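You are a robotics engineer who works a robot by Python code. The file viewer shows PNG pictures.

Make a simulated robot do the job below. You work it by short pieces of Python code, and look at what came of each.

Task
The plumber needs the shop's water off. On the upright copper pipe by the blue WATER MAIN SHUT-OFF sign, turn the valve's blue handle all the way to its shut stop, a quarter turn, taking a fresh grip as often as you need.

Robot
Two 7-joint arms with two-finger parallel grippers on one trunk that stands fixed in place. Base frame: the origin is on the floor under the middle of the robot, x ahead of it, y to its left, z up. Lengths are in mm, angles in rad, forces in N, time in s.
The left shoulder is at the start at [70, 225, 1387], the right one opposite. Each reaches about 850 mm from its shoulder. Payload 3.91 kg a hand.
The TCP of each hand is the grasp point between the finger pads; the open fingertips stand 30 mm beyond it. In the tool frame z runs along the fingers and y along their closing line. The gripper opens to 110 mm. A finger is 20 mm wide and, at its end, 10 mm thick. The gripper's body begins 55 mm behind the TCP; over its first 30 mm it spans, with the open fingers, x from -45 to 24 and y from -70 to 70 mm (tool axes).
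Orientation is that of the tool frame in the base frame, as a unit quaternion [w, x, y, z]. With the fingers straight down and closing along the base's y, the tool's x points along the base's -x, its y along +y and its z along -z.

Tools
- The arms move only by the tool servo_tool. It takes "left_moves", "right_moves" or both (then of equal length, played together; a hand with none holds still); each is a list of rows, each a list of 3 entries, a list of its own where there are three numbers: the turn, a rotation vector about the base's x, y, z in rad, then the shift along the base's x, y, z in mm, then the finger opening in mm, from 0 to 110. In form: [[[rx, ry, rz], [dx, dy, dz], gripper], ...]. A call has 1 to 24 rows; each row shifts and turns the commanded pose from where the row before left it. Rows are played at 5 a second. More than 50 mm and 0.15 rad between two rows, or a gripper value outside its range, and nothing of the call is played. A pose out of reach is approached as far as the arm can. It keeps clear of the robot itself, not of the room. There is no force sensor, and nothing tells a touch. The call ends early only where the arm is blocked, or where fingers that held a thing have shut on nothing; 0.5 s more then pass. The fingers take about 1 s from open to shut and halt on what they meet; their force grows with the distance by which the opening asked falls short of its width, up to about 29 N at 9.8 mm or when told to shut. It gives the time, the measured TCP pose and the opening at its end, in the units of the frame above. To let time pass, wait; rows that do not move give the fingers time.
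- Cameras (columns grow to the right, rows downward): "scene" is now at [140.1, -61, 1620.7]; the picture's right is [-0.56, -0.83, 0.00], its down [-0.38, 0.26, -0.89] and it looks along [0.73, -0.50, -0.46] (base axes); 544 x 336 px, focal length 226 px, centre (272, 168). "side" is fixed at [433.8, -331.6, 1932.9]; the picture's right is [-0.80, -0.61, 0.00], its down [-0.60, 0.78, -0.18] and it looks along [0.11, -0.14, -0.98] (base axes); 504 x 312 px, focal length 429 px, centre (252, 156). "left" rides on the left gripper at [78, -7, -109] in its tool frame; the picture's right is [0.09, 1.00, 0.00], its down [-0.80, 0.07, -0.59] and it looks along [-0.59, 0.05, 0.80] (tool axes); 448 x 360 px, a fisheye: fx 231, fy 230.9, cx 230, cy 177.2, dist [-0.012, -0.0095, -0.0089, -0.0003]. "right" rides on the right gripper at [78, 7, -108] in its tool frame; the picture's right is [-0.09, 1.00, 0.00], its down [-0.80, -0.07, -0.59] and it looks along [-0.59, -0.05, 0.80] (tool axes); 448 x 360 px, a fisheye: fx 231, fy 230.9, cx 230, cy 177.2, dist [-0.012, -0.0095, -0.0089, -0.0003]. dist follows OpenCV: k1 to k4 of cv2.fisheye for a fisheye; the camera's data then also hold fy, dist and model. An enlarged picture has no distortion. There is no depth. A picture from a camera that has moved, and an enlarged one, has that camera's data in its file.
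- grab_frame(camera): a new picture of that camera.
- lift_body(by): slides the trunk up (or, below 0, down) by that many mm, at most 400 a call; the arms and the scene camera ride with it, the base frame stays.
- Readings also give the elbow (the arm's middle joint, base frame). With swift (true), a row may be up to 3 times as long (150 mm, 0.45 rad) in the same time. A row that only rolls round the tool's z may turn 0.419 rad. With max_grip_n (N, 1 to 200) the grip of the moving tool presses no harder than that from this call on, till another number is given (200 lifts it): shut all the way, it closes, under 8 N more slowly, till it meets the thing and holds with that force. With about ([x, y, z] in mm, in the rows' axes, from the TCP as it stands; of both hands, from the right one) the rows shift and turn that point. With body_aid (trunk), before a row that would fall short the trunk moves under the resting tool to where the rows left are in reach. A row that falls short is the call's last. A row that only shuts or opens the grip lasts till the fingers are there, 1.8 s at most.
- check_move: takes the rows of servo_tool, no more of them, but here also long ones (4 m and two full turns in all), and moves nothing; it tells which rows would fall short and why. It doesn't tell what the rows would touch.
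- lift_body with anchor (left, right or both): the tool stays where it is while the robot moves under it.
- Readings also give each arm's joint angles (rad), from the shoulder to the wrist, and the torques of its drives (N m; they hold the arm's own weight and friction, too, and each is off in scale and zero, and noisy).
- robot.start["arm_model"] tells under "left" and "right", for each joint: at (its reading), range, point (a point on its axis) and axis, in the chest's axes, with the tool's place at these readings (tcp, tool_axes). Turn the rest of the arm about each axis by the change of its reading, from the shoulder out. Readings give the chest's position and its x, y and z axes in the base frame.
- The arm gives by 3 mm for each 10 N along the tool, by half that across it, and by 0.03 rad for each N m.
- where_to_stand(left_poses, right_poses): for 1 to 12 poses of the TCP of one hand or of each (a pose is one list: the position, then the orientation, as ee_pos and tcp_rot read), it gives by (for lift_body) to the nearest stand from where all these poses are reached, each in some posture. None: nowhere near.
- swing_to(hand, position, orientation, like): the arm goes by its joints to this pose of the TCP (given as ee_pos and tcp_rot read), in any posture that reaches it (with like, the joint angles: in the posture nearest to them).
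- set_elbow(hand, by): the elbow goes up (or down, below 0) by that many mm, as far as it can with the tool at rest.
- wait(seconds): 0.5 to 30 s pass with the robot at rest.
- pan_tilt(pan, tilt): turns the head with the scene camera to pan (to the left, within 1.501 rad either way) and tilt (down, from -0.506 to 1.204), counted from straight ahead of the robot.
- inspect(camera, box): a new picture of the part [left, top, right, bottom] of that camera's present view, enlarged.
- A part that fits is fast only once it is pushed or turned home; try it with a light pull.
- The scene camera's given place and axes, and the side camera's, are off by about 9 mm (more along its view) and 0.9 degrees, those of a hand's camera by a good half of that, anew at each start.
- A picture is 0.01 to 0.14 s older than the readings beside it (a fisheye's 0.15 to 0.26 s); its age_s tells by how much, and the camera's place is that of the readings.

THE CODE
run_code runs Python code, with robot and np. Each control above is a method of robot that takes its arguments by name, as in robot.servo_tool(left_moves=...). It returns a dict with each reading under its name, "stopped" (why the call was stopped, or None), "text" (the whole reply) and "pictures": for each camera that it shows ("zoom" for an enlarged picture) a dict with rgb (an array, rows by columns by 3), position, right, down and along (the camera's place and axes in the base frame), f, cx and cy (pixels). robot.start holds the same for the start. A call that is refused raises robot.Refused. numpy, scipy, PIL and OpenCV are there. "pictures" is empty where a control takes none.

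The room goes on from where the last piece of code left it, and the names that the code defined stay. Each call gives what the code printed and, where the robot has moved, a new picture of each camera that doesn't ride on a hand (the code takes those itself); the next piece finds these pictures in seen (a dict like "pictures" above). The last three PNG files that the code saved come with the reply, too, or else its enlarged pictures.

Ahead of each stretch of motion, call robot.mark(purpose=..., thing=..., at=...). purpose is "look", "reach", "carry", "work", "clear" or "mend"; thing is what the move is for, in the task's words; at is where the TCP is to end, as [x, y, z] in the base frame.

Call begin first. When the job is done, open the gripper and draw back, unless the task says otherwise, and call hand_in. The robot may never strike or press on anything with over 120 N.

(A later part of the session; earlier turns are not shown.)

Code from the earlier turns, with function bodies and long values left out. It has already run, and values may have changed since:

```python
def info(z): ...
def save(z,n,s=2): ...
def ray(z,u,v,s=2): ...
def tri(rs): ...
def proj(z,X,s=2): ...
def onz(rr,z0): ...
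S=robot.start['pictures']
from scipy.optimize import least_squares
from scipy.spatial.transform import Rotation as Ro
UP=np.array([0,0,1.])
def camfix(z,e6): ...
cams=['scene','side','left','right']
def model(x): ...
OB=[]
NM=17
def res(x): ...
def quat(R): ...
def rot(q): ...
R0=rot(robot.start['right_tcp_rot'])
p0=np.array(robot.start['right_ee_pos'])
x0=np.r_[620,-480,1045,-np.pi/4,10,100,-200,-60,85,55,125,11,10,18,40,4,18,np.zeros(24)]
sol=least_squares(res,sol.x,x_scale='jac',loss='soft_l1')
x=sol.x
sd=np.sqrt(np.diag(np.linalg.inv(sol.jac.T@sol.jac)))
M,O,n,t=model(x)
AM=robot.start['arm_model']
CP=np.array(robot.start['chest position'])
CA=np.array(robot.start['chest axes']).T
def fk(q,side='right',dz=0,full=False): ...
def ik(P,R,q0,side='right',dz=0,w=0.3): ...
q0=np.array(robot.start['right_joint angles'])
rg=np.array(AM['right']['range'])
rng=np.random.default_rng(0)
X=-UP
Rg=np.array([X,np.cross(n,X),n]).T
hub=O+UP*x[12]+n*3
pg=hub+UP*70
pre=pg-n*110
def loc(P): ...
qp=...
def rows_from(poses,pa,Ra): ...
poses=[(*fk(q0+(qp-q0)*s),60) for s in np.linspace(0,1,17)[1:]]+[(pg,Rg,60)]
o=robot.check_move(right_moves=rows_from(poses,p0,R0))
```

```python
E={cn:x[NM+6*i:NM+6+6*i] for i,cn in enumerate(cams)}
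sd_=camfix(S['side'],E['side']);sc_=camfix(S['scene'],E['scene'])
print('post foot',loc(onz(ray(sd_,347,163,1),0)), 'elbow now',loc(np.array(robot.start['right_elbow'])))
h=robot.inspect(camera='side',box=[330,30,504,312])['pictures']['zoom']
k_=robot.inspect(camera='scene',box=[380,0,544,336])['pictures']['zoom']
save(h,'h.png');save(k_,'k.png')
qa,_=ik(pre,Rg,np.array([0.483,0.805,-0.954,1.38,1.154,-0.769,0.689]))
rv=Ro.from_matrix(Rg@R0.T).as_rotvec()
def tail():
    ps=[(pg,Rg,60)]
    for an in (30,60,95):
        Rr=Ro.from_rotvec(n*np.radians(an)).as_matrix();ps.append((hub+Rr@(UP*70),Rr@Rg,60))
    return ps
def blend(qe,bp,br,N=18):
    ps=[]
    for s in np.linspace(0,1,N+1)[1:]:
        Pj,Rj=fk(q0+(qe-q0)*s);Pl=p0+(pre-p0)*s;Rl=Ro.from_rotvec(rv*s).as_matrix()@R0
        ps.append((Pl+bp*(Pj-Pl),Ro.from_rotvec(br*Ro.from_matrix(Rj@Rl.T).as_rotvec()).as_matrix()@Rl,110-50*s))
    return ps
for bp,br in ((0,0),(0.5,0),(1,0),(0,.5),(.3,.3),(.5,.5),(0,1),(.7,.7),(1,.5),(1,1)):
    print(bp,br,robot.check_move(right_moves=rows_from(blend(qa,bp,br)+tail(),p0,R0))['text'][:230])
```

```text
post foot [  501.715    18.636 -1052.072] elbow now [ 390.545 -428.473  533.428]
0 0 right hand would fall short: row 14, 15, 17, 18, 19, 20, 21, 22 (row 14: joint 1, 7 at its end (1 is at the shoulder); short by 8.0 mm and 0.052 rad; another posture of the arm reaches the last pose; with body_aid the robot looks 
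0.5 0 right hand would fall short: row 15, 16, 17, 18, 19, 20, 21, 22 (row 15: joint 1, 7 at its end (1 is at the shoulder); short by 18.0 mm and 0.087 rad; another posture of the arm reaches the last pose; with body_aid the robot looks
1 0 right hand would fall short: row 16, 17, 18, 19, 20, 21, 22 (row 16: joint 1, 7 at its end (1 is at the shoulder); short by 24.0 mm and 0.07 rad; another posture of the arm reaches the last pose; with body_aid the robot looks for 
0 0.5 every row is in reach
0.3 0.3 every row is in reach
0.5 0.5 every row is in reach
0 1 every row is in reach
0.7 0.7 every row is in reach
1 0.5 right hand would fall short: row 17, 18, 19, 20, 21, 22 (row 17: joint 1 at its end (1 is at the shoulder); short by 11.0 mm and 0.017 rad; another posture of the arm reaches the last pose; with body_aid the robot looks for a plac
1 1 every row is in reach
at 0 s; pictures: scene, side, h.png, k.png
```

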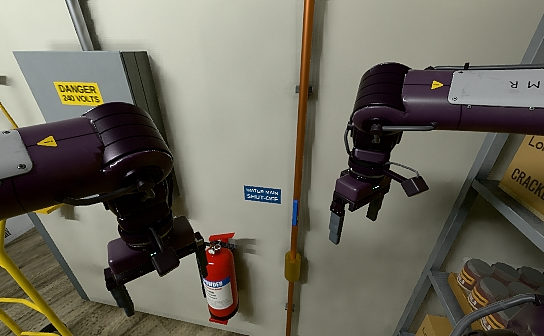

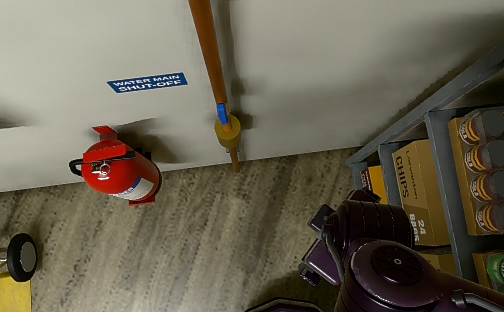

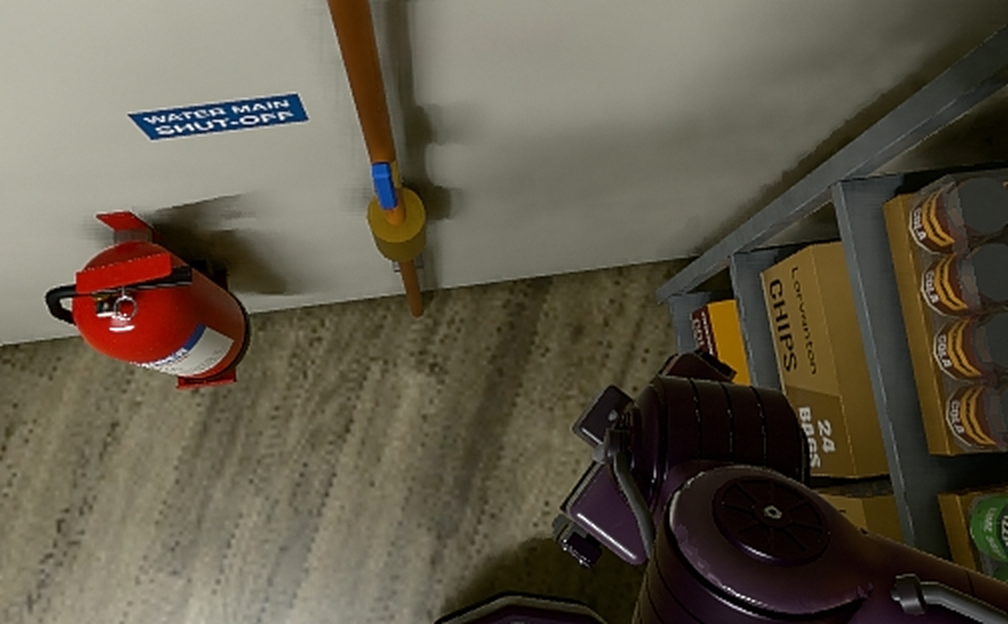

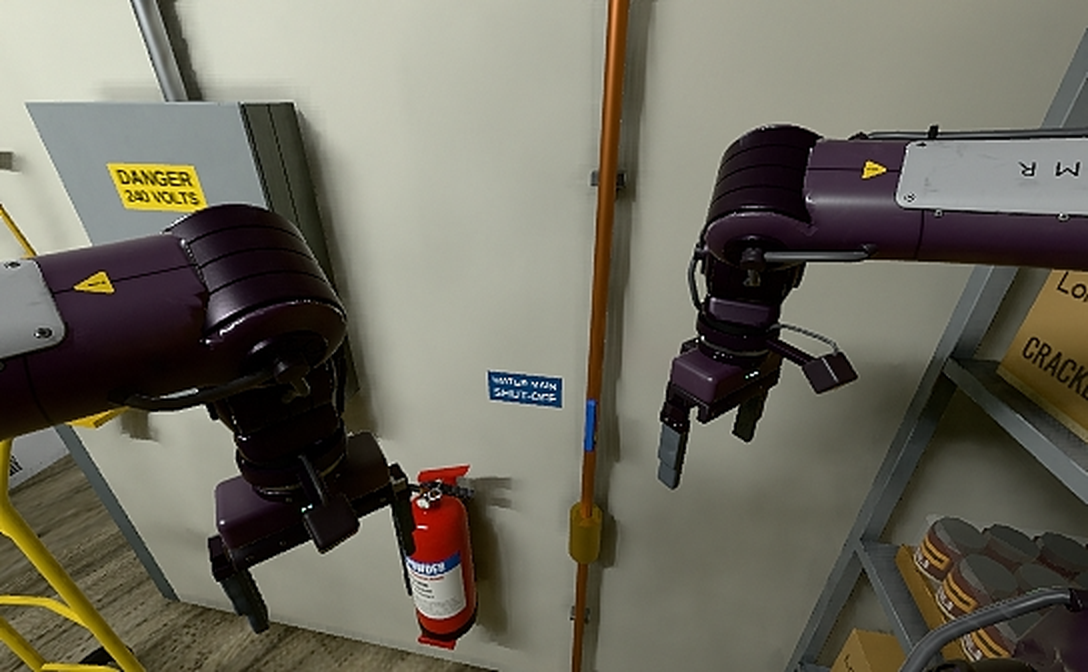

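```python
def evalswing(qe):
    Pe=fk(qe)[0];Ps=fk(q0)[0];dd=(Pe-Ps)/np.linalg.norm(Pe-Ps)
    dev=0;et=-1e9;nn=-1e9;ym=-1e9;L=0;Pp=Ps
    for s in np.linspace(0,1,25):
        P,R,pts=fk(q0+(qe-q0)*s,full=True)
        dev=max(dev,np.linalg.norm(np.cross(P-Ps,dd)));et=max(et,loc(pts[3])[0]);L+=np.linalg.norm(P-Pp);Pp=P
        for sy in(-65,65):
            F=P+R@[0,sy,30];nn=max(nn,loc(F)[1]);ym=max(ym,F[1])
    return dict(dev=round(dev),elbow_t=round(et),tip_n=round(nn),ymax=round(ym),L=round(L))
for back,upz,pitch in ((110,0,0),(90,0,0),(120,40,15),(120,50,25),(130,60,35),(100,30,20),(140,40,20)):
    Pp=pg-n*back+UP*upz;Rp=Ro.from_rotvec(-t*np.radians(pitch)).as_matrix()@Rg
    for qs in ([0.9,1.0,-1.5,1.6,1.154,-1.0,0.9],[0.483,0.805,-0.954,1.6,1.154,-0.769,0.689],[0.2,0.35,-0.2,1.6,0.8,-0.3,0.2]):
        qe,er=ik(Pp,Rp,np.array(qs));print(back,upz,pitch,Rp[2,2].round(2),qe,round(er,1),evalswing(qe))
```

```text
110 0 0 0.0 [ 0.206  0.65  -0.78   1.696  1.466 -0.593  0.232] 0.0 {'dev': 193, 'elbow_t': 415, 'tip_n': -1, 'ymax': -254, 'L': 545}
110 0 0 0.0 [ 0.206  0.65  -0.78   1.696  1.466 -0.593  0.232] 0.0 {'dev': 193, 'elbow_t': 415, 'tip_n': -1, 'ymax': -254, 'L': 545}
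110 0 0 0.0 [-0.029  0.249 -0.267  1.772  1.079 -0.254  0.018] 0.0 {'dev': 221, 'elbow_t': 412, 'tip_n': -25, 'ymax': -195, 'L': 609}
90 0 0 0.0 [ 0.303  0.724 -0.889  1.633  1.466 -0.686  0.327] 0.0 {'dev': 183, 'elbow_t': 417, 'tip_n': 21, 'ymax': -280, 'L': 532}
90 0 0 0.0 [ 0.303  0.724 -0.889  1.633  1.466 -0.686  0.327] 0.0 {'dev': 183, 'elbow_t': 417, 'tip_n': 21, 'ymax': -280, 'L': 532}
90 0 0 0.0 [ 0.009  0.266 -0.243  1.722  1.042 -0.272  0.051] 0.0 {'dev': 221, 'elbow_t': 412, 'tip_n': -6, 'ymax': -208, 'L': 614}
120 40 15 -0.26 [ 1.66   1.045 -2.448  1.985  1.101 -1.606  1.249] 0.0 {'dev': 69, 'elbow_t': 445, 'tip_n': -15, 'ymax': -329, 'L': 370}
120 40 15 -0.26 [ 0.188  0.572 -0.559  1.929  1.466 -0.869 -0.12 ] 0.0 {'dev': 224, 'elbow_t': 415, 'tip_n': -25, 'ymax': -220, 'L': 626}
120 40 15 -0.26 [ 0.052  0.193 -0.22   1.975  1.177 -0.63  -0.303] 0.0 {'dev': 244, 'elbow_t': 413, 'tip_n': -36, 'ymax': -178, 'L': 682}
120 50 25 -0.42 [ 0.86   1.145 -1.396  2.014  1.152 -1.547  0.744] 0.0 {'dev': 144, 'elbow_t': 430, 'tip_n': 2, 'ymax': -329, 'L': 430}
120 50 25 -0.42 [ 0.785  1.168 -1.296  2.034  0.99  -1.536  0.867] 0.0 {'dev': 132, 'elbow_t': 429, 'tip_n': -2, 'ymax': -329, 'L': 411}
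120 50 25 -0.42 [ 0.174  0.124 -0.17   1.991  1.322 -0.825 -0.561] 0.0 {'dev': 272, 'elbow_t': 414, 'tip_n': -24, 'ymax': -187, 'L': 771}
130 60 35 -0.57 [ 0.712  1.051 -1.105  2.013  1.375 -1.704  0.34 ] 0.0 {'dev': 197, 'elbow_t': 426, 'tip_n': 2, 'ymax': -321, 'L': 543}
130 60 35 -0.57 [ 0.481  1.022 -0.814  2.053  1.071 -1.647  0.513] 0.0 {'dev': 177, 'elbow_t': 420, 'tip_n': -8, 'ymax': -306, 'L': 507}
130 60 35 -0.57 [ 0.351 -0.171  0.029  1.999  1.466 -0.809 -1.04 ] 0.0 {'dev': 325, 'elbow_t': 416, 'tip_n': -13, 'ymax': -179, 'L': 967}
100 30 20 -0.34 [ 0.928  1.118 -1.553  1.909  1.193 -1.444  0.806] 0.0 {'dev': 134, 'elbow_t': 431, 'tip_n': 19, 'ymax': -329, 'L': 423}
100 30 20 -0.34 [ 0.362  0.8   -0.789  1.863  1.463 -1.156  0.115] 0.0 {'dev': 207, 'elbow_t': 418, 'tip_n': 7, 'ymax': -274, 'L': 583}
100 30 20 -0.34 [ 0.109  0.22  -0.187  1.914  1.156 -0.756 -0.283] 0.0 {'dev': 250, 'elbow_t': 414, 'tip_n': -9, 'ymax': -200, 'L': 698}
140 40 20 -0.34 [ 1.483  1.166 -2.16   2.08   0.88  -1.607  1.293] 0.0 {'dev': 86, 'elbow_t': 444, 'tip_n': -21, 'ymax': -329, 'L': 357}
140 40 20 -0.34 [ 0.132  0.377 -0.414  2.005  1.466 -0.832 -0.349] 0.0 {'dev': 246, 'elbow_t': 414, 'tip_n': -42, 'ymax': -192, 'L': 688}
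140 40 20 -0.34 [ 0.063  0.126 -0.223  2.034  1.269 -0.686 -0.453] 0.0 {'dev': 256, 'elbow_t': 413, 'tip_n': -48, 'ymax': -168, 'L': 720}
at 0 s; pictures: none, as the robot has not moved
```

```python
hf=camfix(h,E['side']);kf=camfix(k_,E['scene'])
P,er=tri([ray(hf,833,186),ray(kf,860,543)]);print('beam/post',loc(P),P,er)
for z,u,v in ((hf,843,184),(hf,930,540),(kf,864,543),(kf,915,660)):
    print(loc(onz(ray(z,u,v),P[2])))
def ont(rr,t0):
    p,w=rr;return p+w*(t0-(p-hub)@t)/(w@t)
for u,v in ((950,360),(1088,490),(944,368),(1088,515),(1088,22),(995,368),(1088,440)):
    Q=ont(ray(kf,u,v),loc(P)[0]);print(u,v,loc(Q),Q[2])
m_=robot.inspect(camera='right',box=[0,0,220,130])['pictures']['zoom'];save(m_,'m.png');info(m_)
m2=robot.inspect(camera='side',box=[340,190,504,312])['pictures']['zoom'];save(m2,'m2.png')
```

```text
beam/post [ 485.436   -6.619 -132.298] [ 269.697 -814.536  919.774] [2.0, 2.0]
[ 494.696   -5.444 -132.298]
[ 508.102 -390.175 -132.298]
[ 494.665   -5.111 -132.298]
[ 485.785 -199.091 -132.298]
950 360 [485.436 -10.897 248.073] 1300.1441047965884
1088 490 [ 485.436 -239.498  239.795] 1291.8667977577961
944 368 [485.436  -7.391 233.018] 1285.089064366947
1088 515 [ 485.436 -252.209  220.619] 1272.6907525282081
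1088 22 [485.436  22.95  635.747] 1687.8187174816815
995 368 [485.436 -81.771 278.554] 1330.6251948429253
1088 440 [ 485.436 -213.711  278.7  ] 1330.7716005868465
{'position': array([ 260.5, -388.2, 1419.6]), 'right': array([0.087, 0.996, 0.001]), 'down': array([ 0.801, -0.071,  0.594]), 'along': array([ 0.592, -0.051, -0.804]), 'f': 213.2, 'cx': 457.1, 'cy': 457.1, 'age_s': 0.224} (448, 448, 3)
at 0 s; pictures: m.png, m2.png
```

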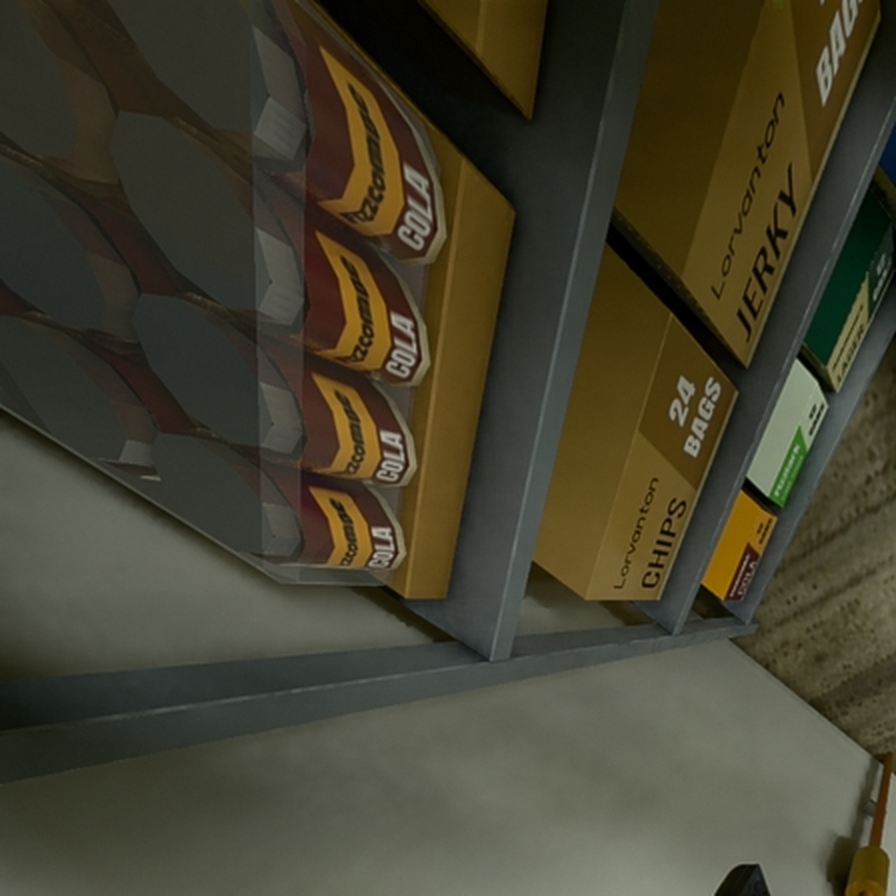

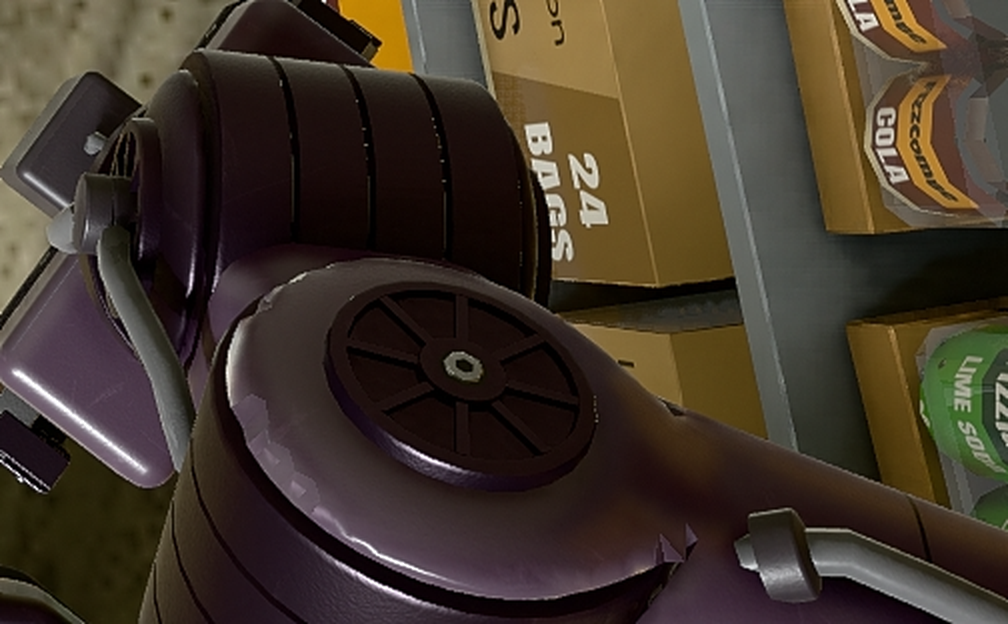

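```python
from scipy.optimize import minimize
def metr(qe):
    Pe,Re=fk(qe);Ps=fk(q0)[0];dd=(Pe-Ps)/np.linalg.norm(Pe-Ps)
    dev=0;cl=1e9;nn=-1e9;L=0;Pp=Ps
    for s in np.linspace(0,1,21):
        P,R,pts=fk(q0+(qe-q0)*s,full=True);le=loc(pts[3])
        dev=max(dev,np.linalg.norm(np.cross(P-Ps,dd)));cl=min(cl,np.hypot(492-le[0],pts[3][2]-1300));L+=np.linalg.norm(P-Pp);Pp=P
        for sy in(-65,65): nn=max(nn,loc(P+R@[0,sy,30])[1])
    return L,dev,cl,nn,loc(Pe),np.degrees(Rg.T@Ro.from_matrix(Re@Rg.T).as_rotvec())
for back,side_,upz,pitch,yaw,roll in ((110,0,0,0,0,0),(110,0,10,0,0,0),(110,0,10,0,8,0),(115,5,15,0,12,0),(120,5,15,-5,10,0),(120,10,20,0,15,0),(110,0,0,-8,0,0)):
    Pp=pg-n*back+UP*upz+t*side_;Rp=(Ro.from_rotvec(UP*np.radians(yaw))*Ro.from_rotvec(-t*np.radians(pitch))).as_matrix()@Rg
    for qs in ([0.3,0.65,-0.7,1.6,1.0,-0.6,0.5],[0.2,0.5,-0.45,1.6,0.9,-0.45,0.35]):
        qe,er=ik(Pp,Rp,np.array(qs));print(back,side_,upz,pitch,yaw,qe,round(er,1),[np.round(v) for v in metr(qe)[:4]])
```

```text
110 0 0 0 0 [ 0.088  0.516 -0.563  1.725  1.328 -0.457  0.163] 0.0 [np.float64(568.0), np.float64(203.0), np.float64(99.0), np.float64(-12.0)]
110 0 0 0 0 [ 0.041  0.435 -0.462  1.741  1.251 -0.389  0.12 ] 0.0 [np.float64(580.0), np.float64(208.0), np.float64(98.0), np.float64(-16.0)]
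110 0 10 0 0 [ 0.1    0.533 -0.573  1.75   1.344 -0.482  0.141] 0.0 [np.float64(567.0), np.float64(202.0), np.float64(99.0), np.float64(-15.0)]
110 0 10 0 0 [ 0.045  0.439 -0.456  1.768  1.255 -0.404  0.093] 0.0 [np.float64(581.0), np.float64(208.0), np.float64(98.0), np.float64(-20.0)]
110 0 10 0 8 [ 0.06   0.719 -0.636  1.82   1.25  -0.541  0.322] 0.0 [np.float64(513.0), np.float64(176.0), np.float64(97.0), np.float64(-24.0)]
110 0 10 0 8 [-0.043  0.565 -0.436  1.843  1.113 -0.43   0.233] 0.0 [np.float64(539.0), np.float64(189.0), np.float64(95.0), np.float64(-32.0)]
115 5 15 0 12 [ 0.035  0.84  -0.678  1.88   1.224 -0.57   0.419] 0.0 [np.float64(486.0), np.float64(164.0), np.float64(95.0), np.float64(-35.0)]
115 5 15 0 12 [-0.111  0.639 -0.408  1.907  1.047 -0.438  0.303] 0.0 [np.float64(521.0), np.float64(183.0), np.float64(93.0), np.float64(-43.0)]
120 5 15 -5 10 [ 0.053  0.773 -0.708  1.823  1.308 -0.456  0.37 ] 0.0 [np.float64(494.0), np.float64(169.0), np.float64(96.0), np.float64(-35.0)]
120 5 15 -5 10 [-0.086  0.596 -0.453  1.853  1.13  -0.322  0.275] 0.0 [np.float64(524.0), np.float64(185.0), np.float64(93.0), np.float64(-45.0)]
120 10 20 0 15 [-0.005  0.921 -0.676  1.932  1.192 -0.572  0.485] 0.0 [np.float64(470.0), np.float64(157.0), np.float64(93.0), np.float64(-45.0)]
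120 10 20 0 15 [-0.172  0.699 -0.379  1.958  0.999 -0.441  0.359] 0.0 [np.float64(510.0), np.float64(179.0), np.float64(90.0), np.float64(-53.0)]
110 0 0 -8 0 [ 0.143  0.556 -0.685  1.619  1.416 -0.353  0.259] 0.0 [np.float64(544.0), np.float64(192.0), np.float64(100.0), np.float64(-3.0)]
110 0 0 -8 0 [ 0.051  0.431 -0.496  1.651  1.28  -0.224  0.192] 0.0 [np.float64(564.0), np.float64(202.0), np.float64(98.0), np.float64(-13.0)]
at 0 s; pictures: none, as the robot has not moved
```

```python
Pp=pg-n*105+UP*8;Rp=Ro.from_rotvec(UP*np.radians(7)).as_matrix()@Rg
qe,er=ik(Pp,Rp,np.array([0.33,0.68,-0.75,1.6,1.02,-0.62,0.52]));print(qe,er,metr(qe))
robot.mark(purpose='reach',thing="the valve's blue handle",at=[float(v) for v in Pp])
o=robot.swing_to(hand='right',position=[float(v) for v in Pp],orientation=[float(v) for v in quat(Rp)],like=[float(v) for v in qe])
print(o['text'])
r1=robot.grab_frame(camera='right')['pictures']['right'];save(r1,'r1.png');info(r1)
```

```text
[ 0.098  0.728 -0.675  1.79   1.276 -0.564  0.335] 0.004842983224233345 (np.float64(513.3533987079901), np.float64(175.3034356173947), np.float64(97.62061154074212), np.float64(-16.386964653324366), array([   0.004, -104.998,   77.999]), array([-7., -0., -0.]))
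clock: 5.0
left_ee_pos: [441.3, -41.3, 1272.2]
left_tcp_rot: [-0.001, 0.001, 1.0, 0.001]
left_width: 109.9
left_joint angles: [2.131, 0.086, -1.752, 1.541, -1.461, 0.56, 3.005]
left_joint torques: [17.05, 3.65, 5.87, -4.86, -0.14, -0.05, 0.17]
left_elbow: [324.4, 230.5, 1544.1]
right_ee_pos: [544.2, -401.6, 1130.0]
right_tcp_rot: [0.669, 0.231, 0.668, -0.231]
right_width: 110.0
right_joint angles: [-0.108, 0.335, -0.222, 1.859, 0.932, -0.295, 0.099]
right_joint torques: [8.01, 3.99, 3.02, 8.28, 0.29, 0.84, -0.07]
right_elbow: [60.2, -320.7, 1101.3]
trunk travel left (down, up): [-882.0, 58.0]
chest position: [5.7, -2.2, 1386.5]
chest axes: [[1.0, 0.0, -0.0035], [0.0, 1.0, 0.0012], [0.0035, -0.0012, 1.0]]
head pan, tilt: [-0.599, 0.478]
{'position': array([ 464.6, -329.6, 1053.5]), 'right': array([0.614, 0.785, 0.088]), 'down': array([-0.513,  0.311,  0.8  ]), 'along': array([ 0.6  , -0.536,  0.593]), 'f': 231.0, 'cx': 230.0, 'cy': 177.2, 'fy': 230.9, 'dist': array([-0.012, -0.009, -0.009, -0.   ]), 'model': 'fisheye', 'age_s': 0.254} (360, 448, 3)
at 5 s; pictures: scene, side, r1.png
```

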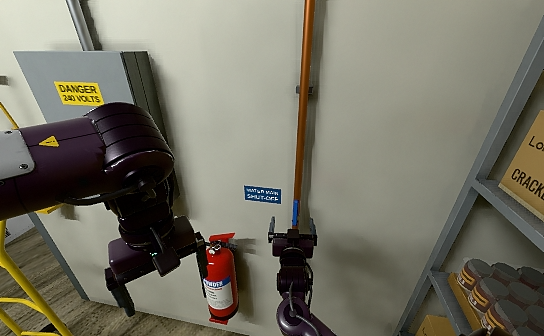

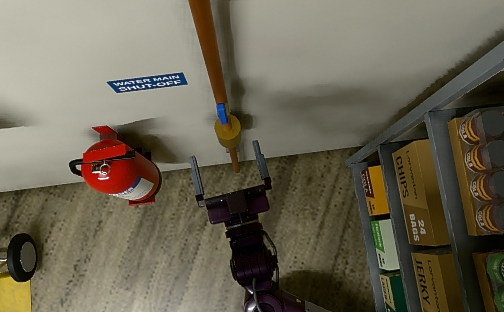

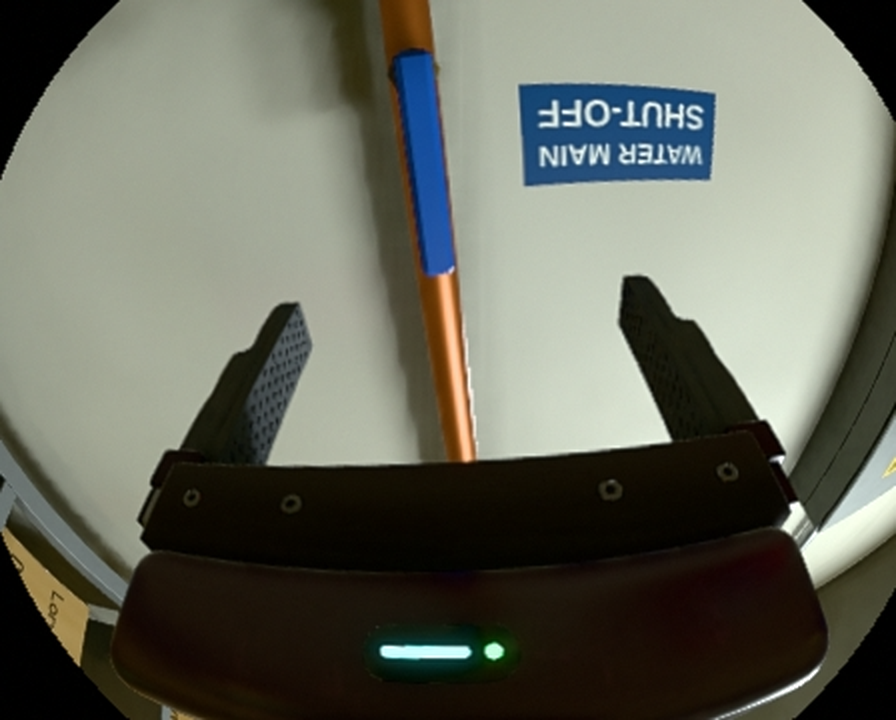

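```python
st1=o
z1=robot.inspect(camera='right',box=[150,15,280,145])['pictures']['zoom']
z2=robot.inspect(camera='side',box=[180,95,280,180])['pictures']['zoom']
z3=robot.inspect(camera='right',box=[130,20,370,190])['pictures']['zoom']
save(z1,'z1.png');save(z2,'z2.png');save(z3,'z3.png')
for k in ('TL','TR','BL','BR','hR','hL'): print(k,proj(camfix(z1,E['right']),M[k]))
for k in ('sTL','sTR','sBL','sBR'): print(k,proj(camfix(z3,E['right']),M[k]))
P1=np.array(o['right_ee_pos']);R1=rot(o['right_tcp_rot'])
for sy in(-55,55):
    for sx in(-10,10):
        F=P1+R1@[sx,sy,30];print(sx,sy,proj(camfix(z2,E['side']),F),proj(camfix(z3,E['right']),F))
```

```text
TL [526.781 827.086]
TR [475.783 833.99 ]
BL [452.678 162.857]
BR [382.701 170.549]
hR [347.246 234.953]
hL [496.595 218.197]
sTL [735.291 460.085]
sTR [437.836 498.144]
sBL [781.675 285.926]
sBR [437.195 325.677]
-10 -55 [666.938 346.331] [156.587 714.261]
10 -55 [666.639 362.042] [134.873 649.465]
-10 55 [248.224 450.524] [564.788 683.957]
10 55 [257.971 463.832] [574.566 614.143]
at 5 s; pictures: z1.png, z2.png, z3.png
```

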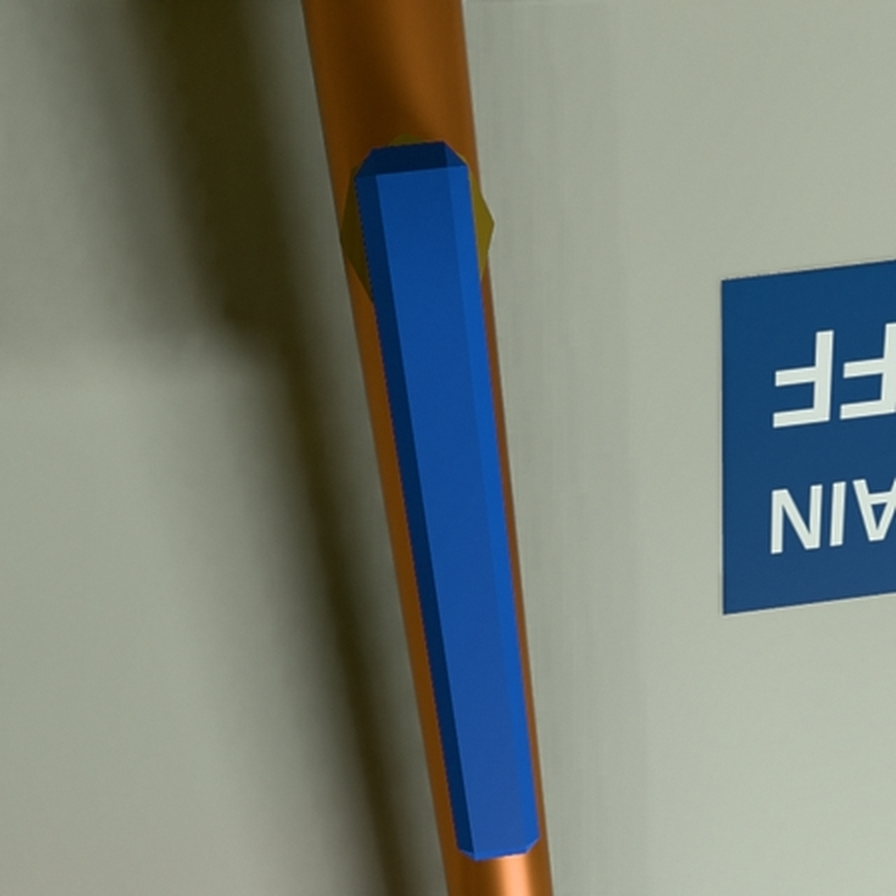

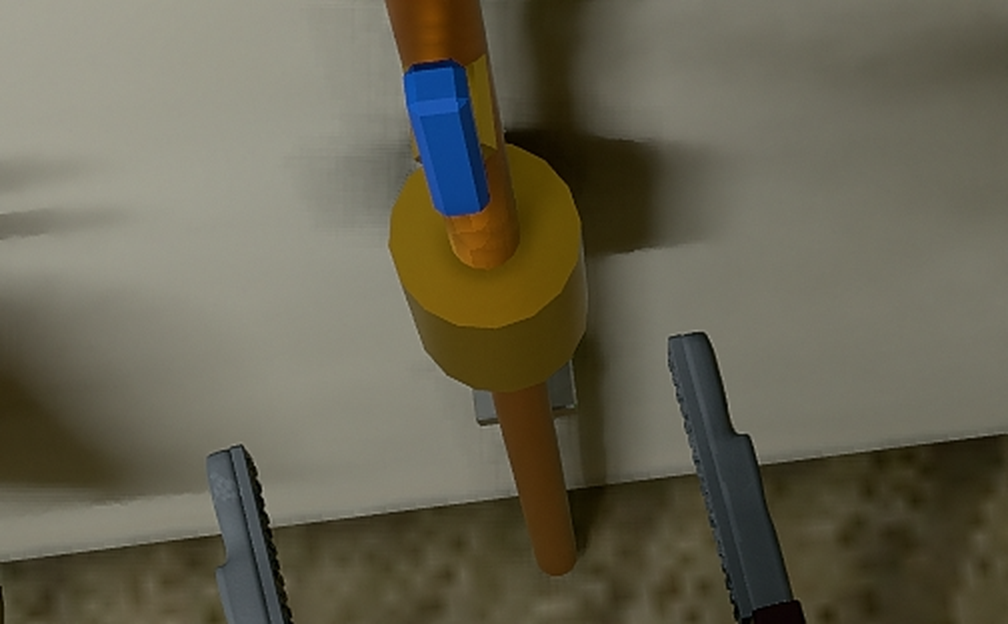

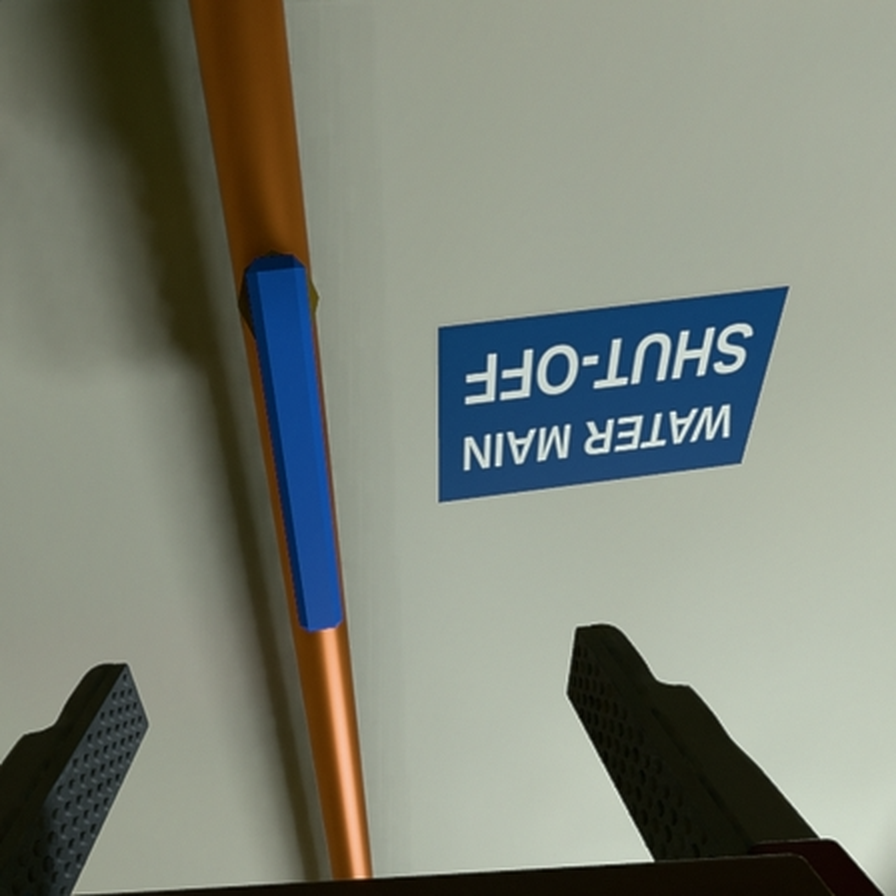

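```python
OB=[q for q in OB if q[0]!='hTR']
for k,z,u,v in (('TL',z1,526,843),('TR',z1,472,849),('BL',z1,448,168),('BR',z1,377,175),('hR',z1,340,240),('hL',z1,494,224),
   ('sTL',z3,741,463),('sTR',z3,439,502),('sBL',z3,789,286),('sBR',z3,438,327)): OB.append((k,'right',z,u,v))
FO=[('right',z3,-1,-55,149,724),('right',z3,1,-55,127,664),('right',z3,-1,55,567,691),('right',z3,1,55,577,627),('side',z2,-1,-55,668,337),('side',z2,-1,55,243,446)]
def res2(y):
    x=y[:-2];out=list(res(x));E={cn:x[NM+6*i:NM+6+6*i] for i,cn in enumerate(cams)}
    for cn,z,sx,sy,u,v in FO: out+=list((proj(camfix(z,E[cn]),P1+R1@[sx*y[-2],sy,y[-1]])-[u,v])/3)
    return np.array(out+[(y[-2]-9.5)/1,(y[-1]-30)/1])
sol=least_squares(res2,np.r_[x,9.5,30],x_scale='jac',loss='soft_l1');y=sol.x;x=y[:-2]
sd=np.sqrt(np.diag(np.linalg.inv(sol.jac.T@sol.jac)))
print(x[:NM],np.degrees(x[3]),y[-2:]);print(sd[:NM]);print(x[NM:].reshape(4,6));print(sol.fun[-14:-2]*3)
for q,rr in zip(OB,res(x)[:2*len(OB)].reshape(-1,2)*2):
    if np.abs(rr).max()>3: print(q[0],q[1],rr)
M,O,n,t=model(x);E={cn:x[NM+6*i:NM+6+6*i] for i,cn in enumerate(cams)}
X=-UP;Rg=np.array([X,np.cross(n,X),n]).T
hub=O+UP*x[12];RAD=72;pg=hub+UP*RAD;print(hub,pg)
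def arc(an,dn=0):
    Rr=Ro.from_rotvec(n*np.radians(an)).as_matrix();return hub+Rr@(UP*RAD)+n*dn,Rr@Rg
for sg in(1,-1):
    print(robot.check_move(right_moves=rows_from([(*arc(sg*an),50) for an in range(0,100,8)]+[(*arc(sg*90,-110),50)],P1,R1))['text'])
```

```text
[ 614.227 -472.401 1045.673   -0.786    9.995  102.645 -213.679  -64.77
   88.612   21.863   91.065   11.811    7.037   15.844   44.435    3.198
   14.302] -45.0220639230025 [ 9.265 29.579]
[0.659 0.706 0.666 0.004 0.15  0.576 1.186 0.436 0.674 0.51  0.634 0.129
 0.221 0.263 0.358 0.2   0.364]
[[-4.985  5.86  -5.01  -0.006 -0.005 -0.002]
 [-1.212  4.053  8.16  -0.007  0.002 -0.006]
 [-1.643  2.522  0.242  0.001 -0.001 -0.003]
 [-1.25  -5.23   1.28  -0.002 -0.002 -0.001]]
[ 0.588 -1.197  1.547 -1.575  0.195  1.245 -0.167  0.159 -0.541  2.397
  3.505 -2.532]
TL left [5.818 1.07 ]
TR left [-3.246 -0.305]
BL side [3.919 0.656]
BL left [-3.649 -0.026]
[ 614.227 -472.401 1052.71 ] [ 614.227 -472.401 1124.71 ]
every row is in reach
every row is in reach
at 5 s; pictures: scene, side
```

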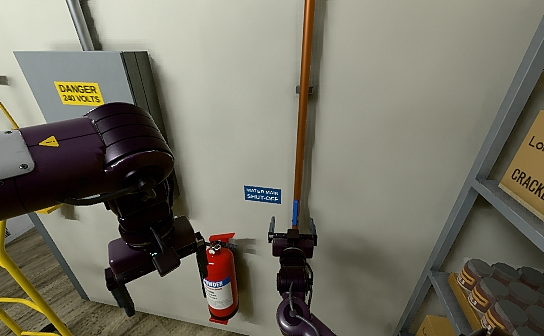

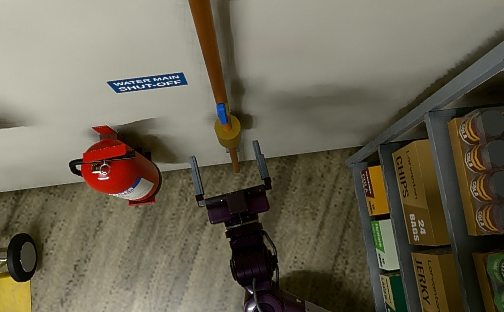

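```python
RAD=75;DN=-3
Pg,Rg_=arc(0,DN)
rv=Ro.from_matrix(Rg_@Rp.T).as_rotvec()
poses=[]
for s,s2,gw in ((.12,.2,95),(.35,.5,78),(.6,.8,62),(.8,1,50),(.94,1,44),(1,1,40)):
    dP=Pg-Pp;dn=dP@n
    poses.append((Pp+n*dn*s+(dP-n*dn)*s2,Ro.from_rotvec(rv*s2).as_matrix()@Rp,gw))
poses.append((Pg,Rg_,0))
robot.mark(purpose='reach',thing="the valve's blue handle",at=[float(v) for v in Pg])
rows=rows_from(poses,Pp,Rp);rows[-1]=[[0,0,0],[0,0,0],0]
o=robot.servo_tool(right_moves=rows);print(o['text']);st2=o
def rep(o):
    P=np.array(o['right_ee_pos']);R=rot(o['right_tcp_rot']);L=loc(P);w=Ro.from_matrix(R@Rg.T).as_rotvec()
    print('loc',L,'r',np.hypot(L[0],L[2]).round(1),'ang',np.degrees(np.arctan2(L[0],L[2])).round(1),'roll',np.degrees([w@t,w@n,w[2]]),'w',o['right_width'],o['right_joint torques'],o['stopped'])
rep(o)
r2=robot.grab_frame(camera='right')['pictures']['right'];save(r2,'r2.png')
z4=robot.inspect(camera='side',box=[190,85,270,150])['pictures']['zoom'];save(z4,'z4.png')
```

```text
clock: 6.9
left_ee_pos: [441.2, -41.5, 1272.4]
left_tcp_rot: [-0.001, 0.001, 1.0, 0.001]
left_width: 109.9
left_joint angles: [2.133, 0.087, -1.751, 1.545, -1.463, 0.56, 3.007]
left_joint torques: [17.16, 3.05, 5.6, -4.64, -0.23, -0.03, 0.03]
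left_elbow: [324.4, 230.5, 1544.1]
right_ee_pos: [611.5, -471.6, 1127.5]
right_tcp_rot: [0.654, 0.271, 0.653, -0.27]
right_width: 15.6
right_joint angles: [0.162, 0.307, -0.138, 1.518, 0.867, -0.291, 0.157]
right_joint torques: [11.69, 4.37, 2.16, 8.25, 0.11, 0.94, -0.08]
right_elbow: [136.0, -315.5, 1107.2]
right joints allow a turn about the tool's z of: [2.094, -5.061]
trunk travel left (down, up): [-882.0, 58.0]
chest position: [5.9, -2.6, 1386.5]
chest axes: [[1.0, -0.0001, -0.0036], [0.0001, 1.0, 0.0015], [0.0036, -0.0015, 1.0]]
head pan, tilt: [-0.599, 0.478]
loc [ 1.363 -2.494 74.79 ] r 74.8 ang 1.0 roll [0.044 0.106 0.05 ] w 15.6 [11.69, 4.37, 2.16, 8.25, 0.11, 0.94, -0.08] None
at 7 s; pictures: scene, side, r2.png, z4.png
```

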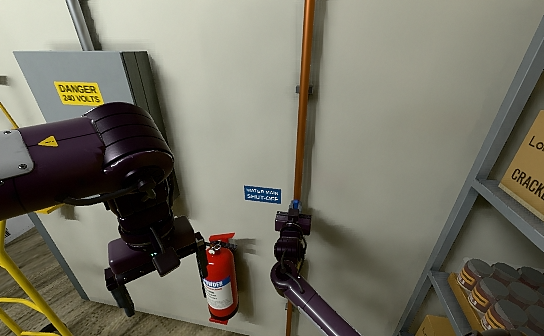

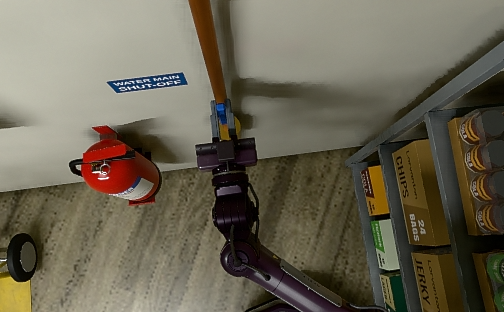

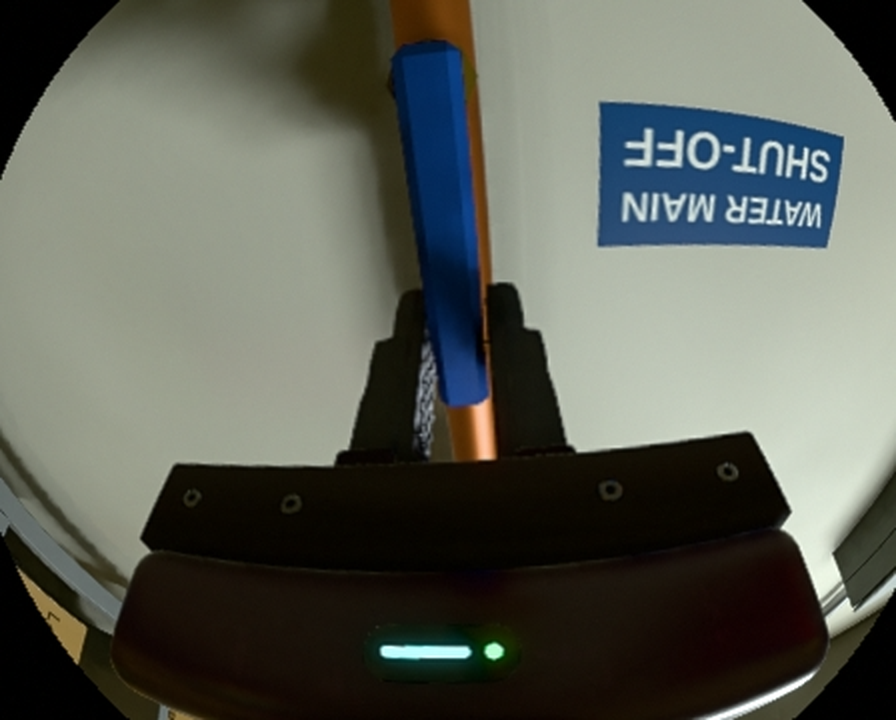

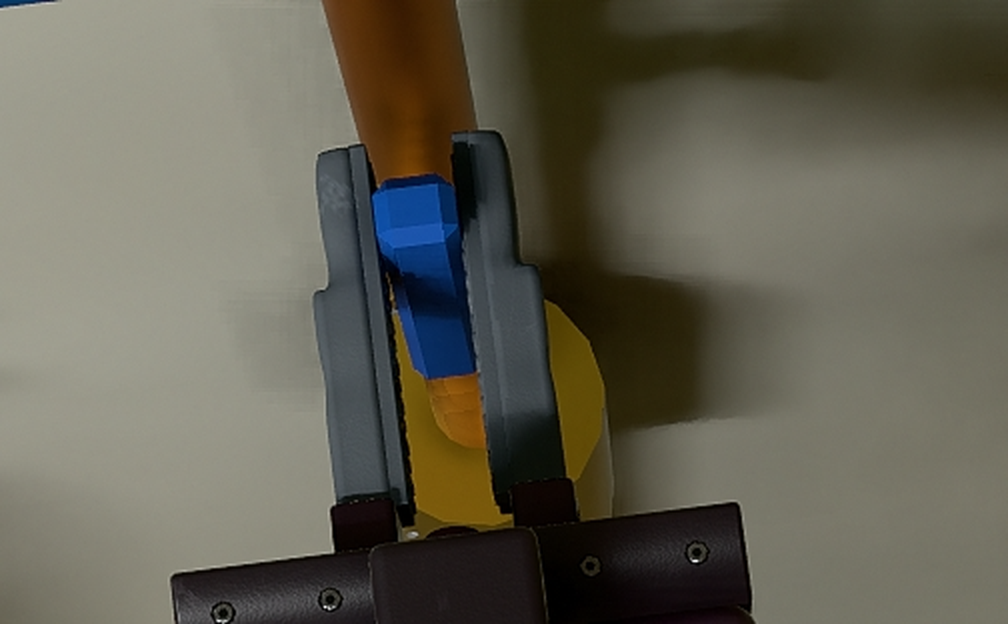

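```python
cur=(Pg,Rg_)
hub=hub+t*0.8
robot.mark(purpose='work',thing="the valve's blue handle",at=[float(v) for v in arc(90,DN)[0]])
poses=[(*arc(an,DN),0) for an in (2,4.5,7)]
o=robot.servo_tool(right_moves=rows_from(poses,*cur));cur=poses[-1][:2];rep(o)
r3=robot.grab_frame(camera='right')['pictures']['right'];save(r3,'r3.png')
z5=robot.inspect(camera='side',box=[190,85,270,150])['pictures']['zoom'];save(z5,'z5.png')
```

```text
loc [ 8.836 -2.42  72.69 ] r 73.2 ang 6.9 roll [-0.037  6.656  0.213] w 15.6 [12.18, 5.0, 3.41, 9.31, 0.45, 1.48, 0.18] None
at 8 s; pictures: scene, side, r3.png, z5.png
```

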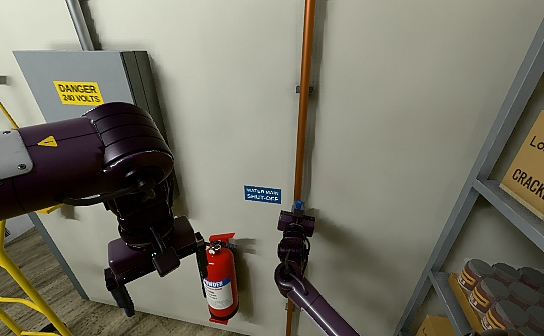

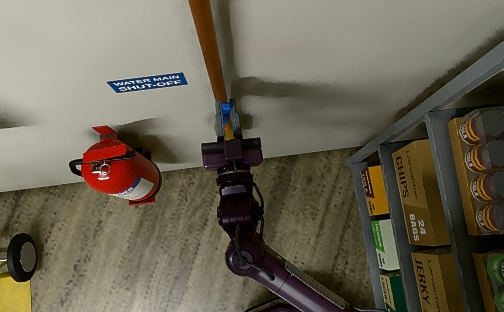

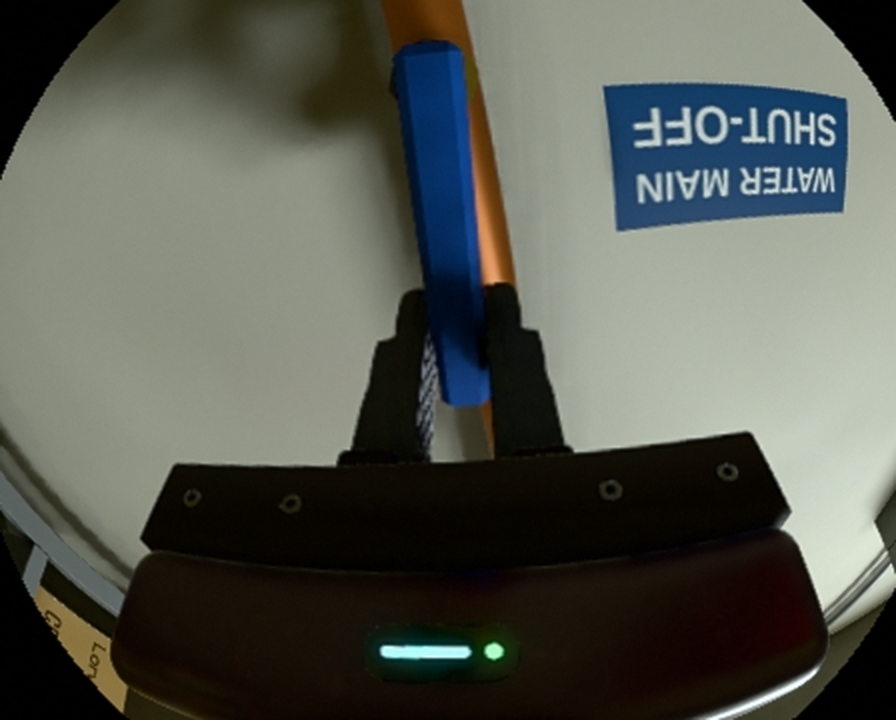

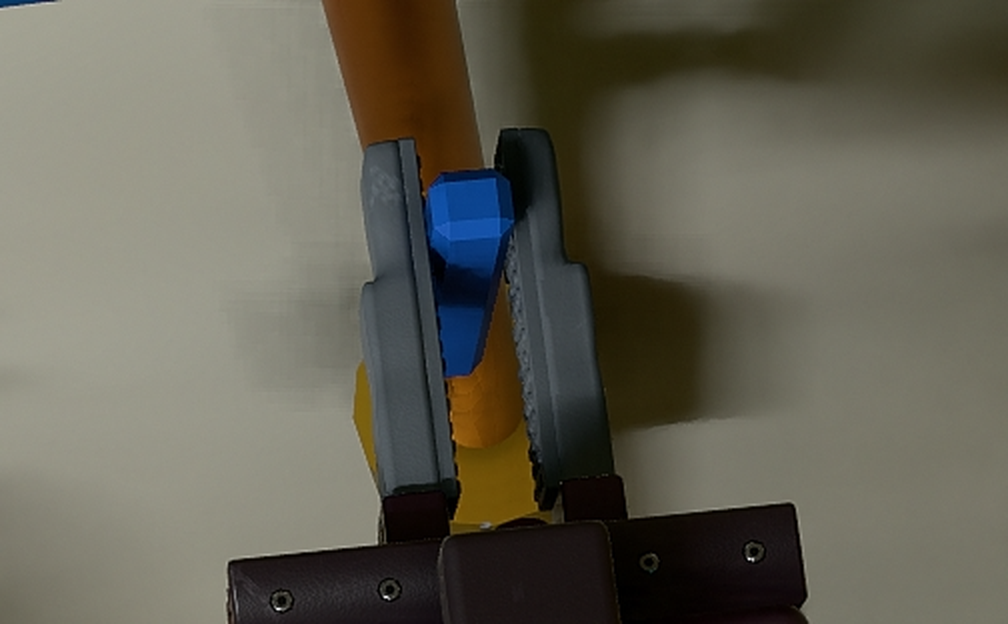

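```python
robot.mark(purpose='work',thing="the valve's blue handle",at=[float(v) for v in arc(90,DN)[0]])
poses=[(*arc(an,DN),0) for an in (10,15,21,27,33,39,45,51,57,63,69,75,80,84,87,89)]
o=robot.servo_tool(right_moves=rows_from(poses,*cur));cur=poses[-1][:2];rep(o);print(o['text'])
r4=robot.grab_frame(camera='right')['pictures']['right'];save(r4,'r4.png')
z6=robot.inspect(camera='side',box=[205,85,295,150])['pictures']['zoom'];save(z6,'z6.png')
z7=robot.inspect(camera='right',box=[150,5,300,130])['pictures']['zoom'];save(z7,'z7.png')
```

```text
loc [76.578 -3.525 -0.11 ] r 76.6 ang 90.1 roll [-0.294 88.285  0.144] w 15.8 [13.05, 4.64, -2.45, 11.95, -1.17, 1.87, 0.55] None
clock: 11.5
left_ee_pos: [442.3, -42.1, 1272.5]
left_tcp_rot: [-0.001, 0.001, 1.0, 0.001]
left_width: 109.9
left_joint angles: [2.131, 0.089, -1.752, 1.546, -1.461, 0.559, 3.007]
left_joint torques: [17.27, 3.09, 6.35, -4.59, -0.14, -0.16, 0.1]
left_elbow: [323.6, 231.6, 1543.4]
right_ee_pos: [557.0, -524.6, 1052.6]
right_tcp_rot: [0.656, 0.649, 0.282, 0.262]
right_width: 15.8
right_joint angles: [0.031, 0.028, 0.34, 1.497, 0.443, 0.028, 1.573]
right_joint torques: [13.05, 4.64, -2.45, 11.95, -1.17, 1.87, 0.55]
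right_elbow: [99.3, -239.4, 1088.2]
right joints allow a turn about the tool's z of: [1.047, -5.585]
trunk travel left (down, up): [-882.0, 58.0]
chest position: [5.1, -3.3, 1386.8]
chest axes: [[1.0, 0.0, -0.0041], [0.0, 1.0, 0.0021], [0.0041, -0.0021, 1.0]]
head pan, tilt: [-0.599, 0.478]
at 12 s; pictures: scene, side, r4.png, z6.png, z7.png
```

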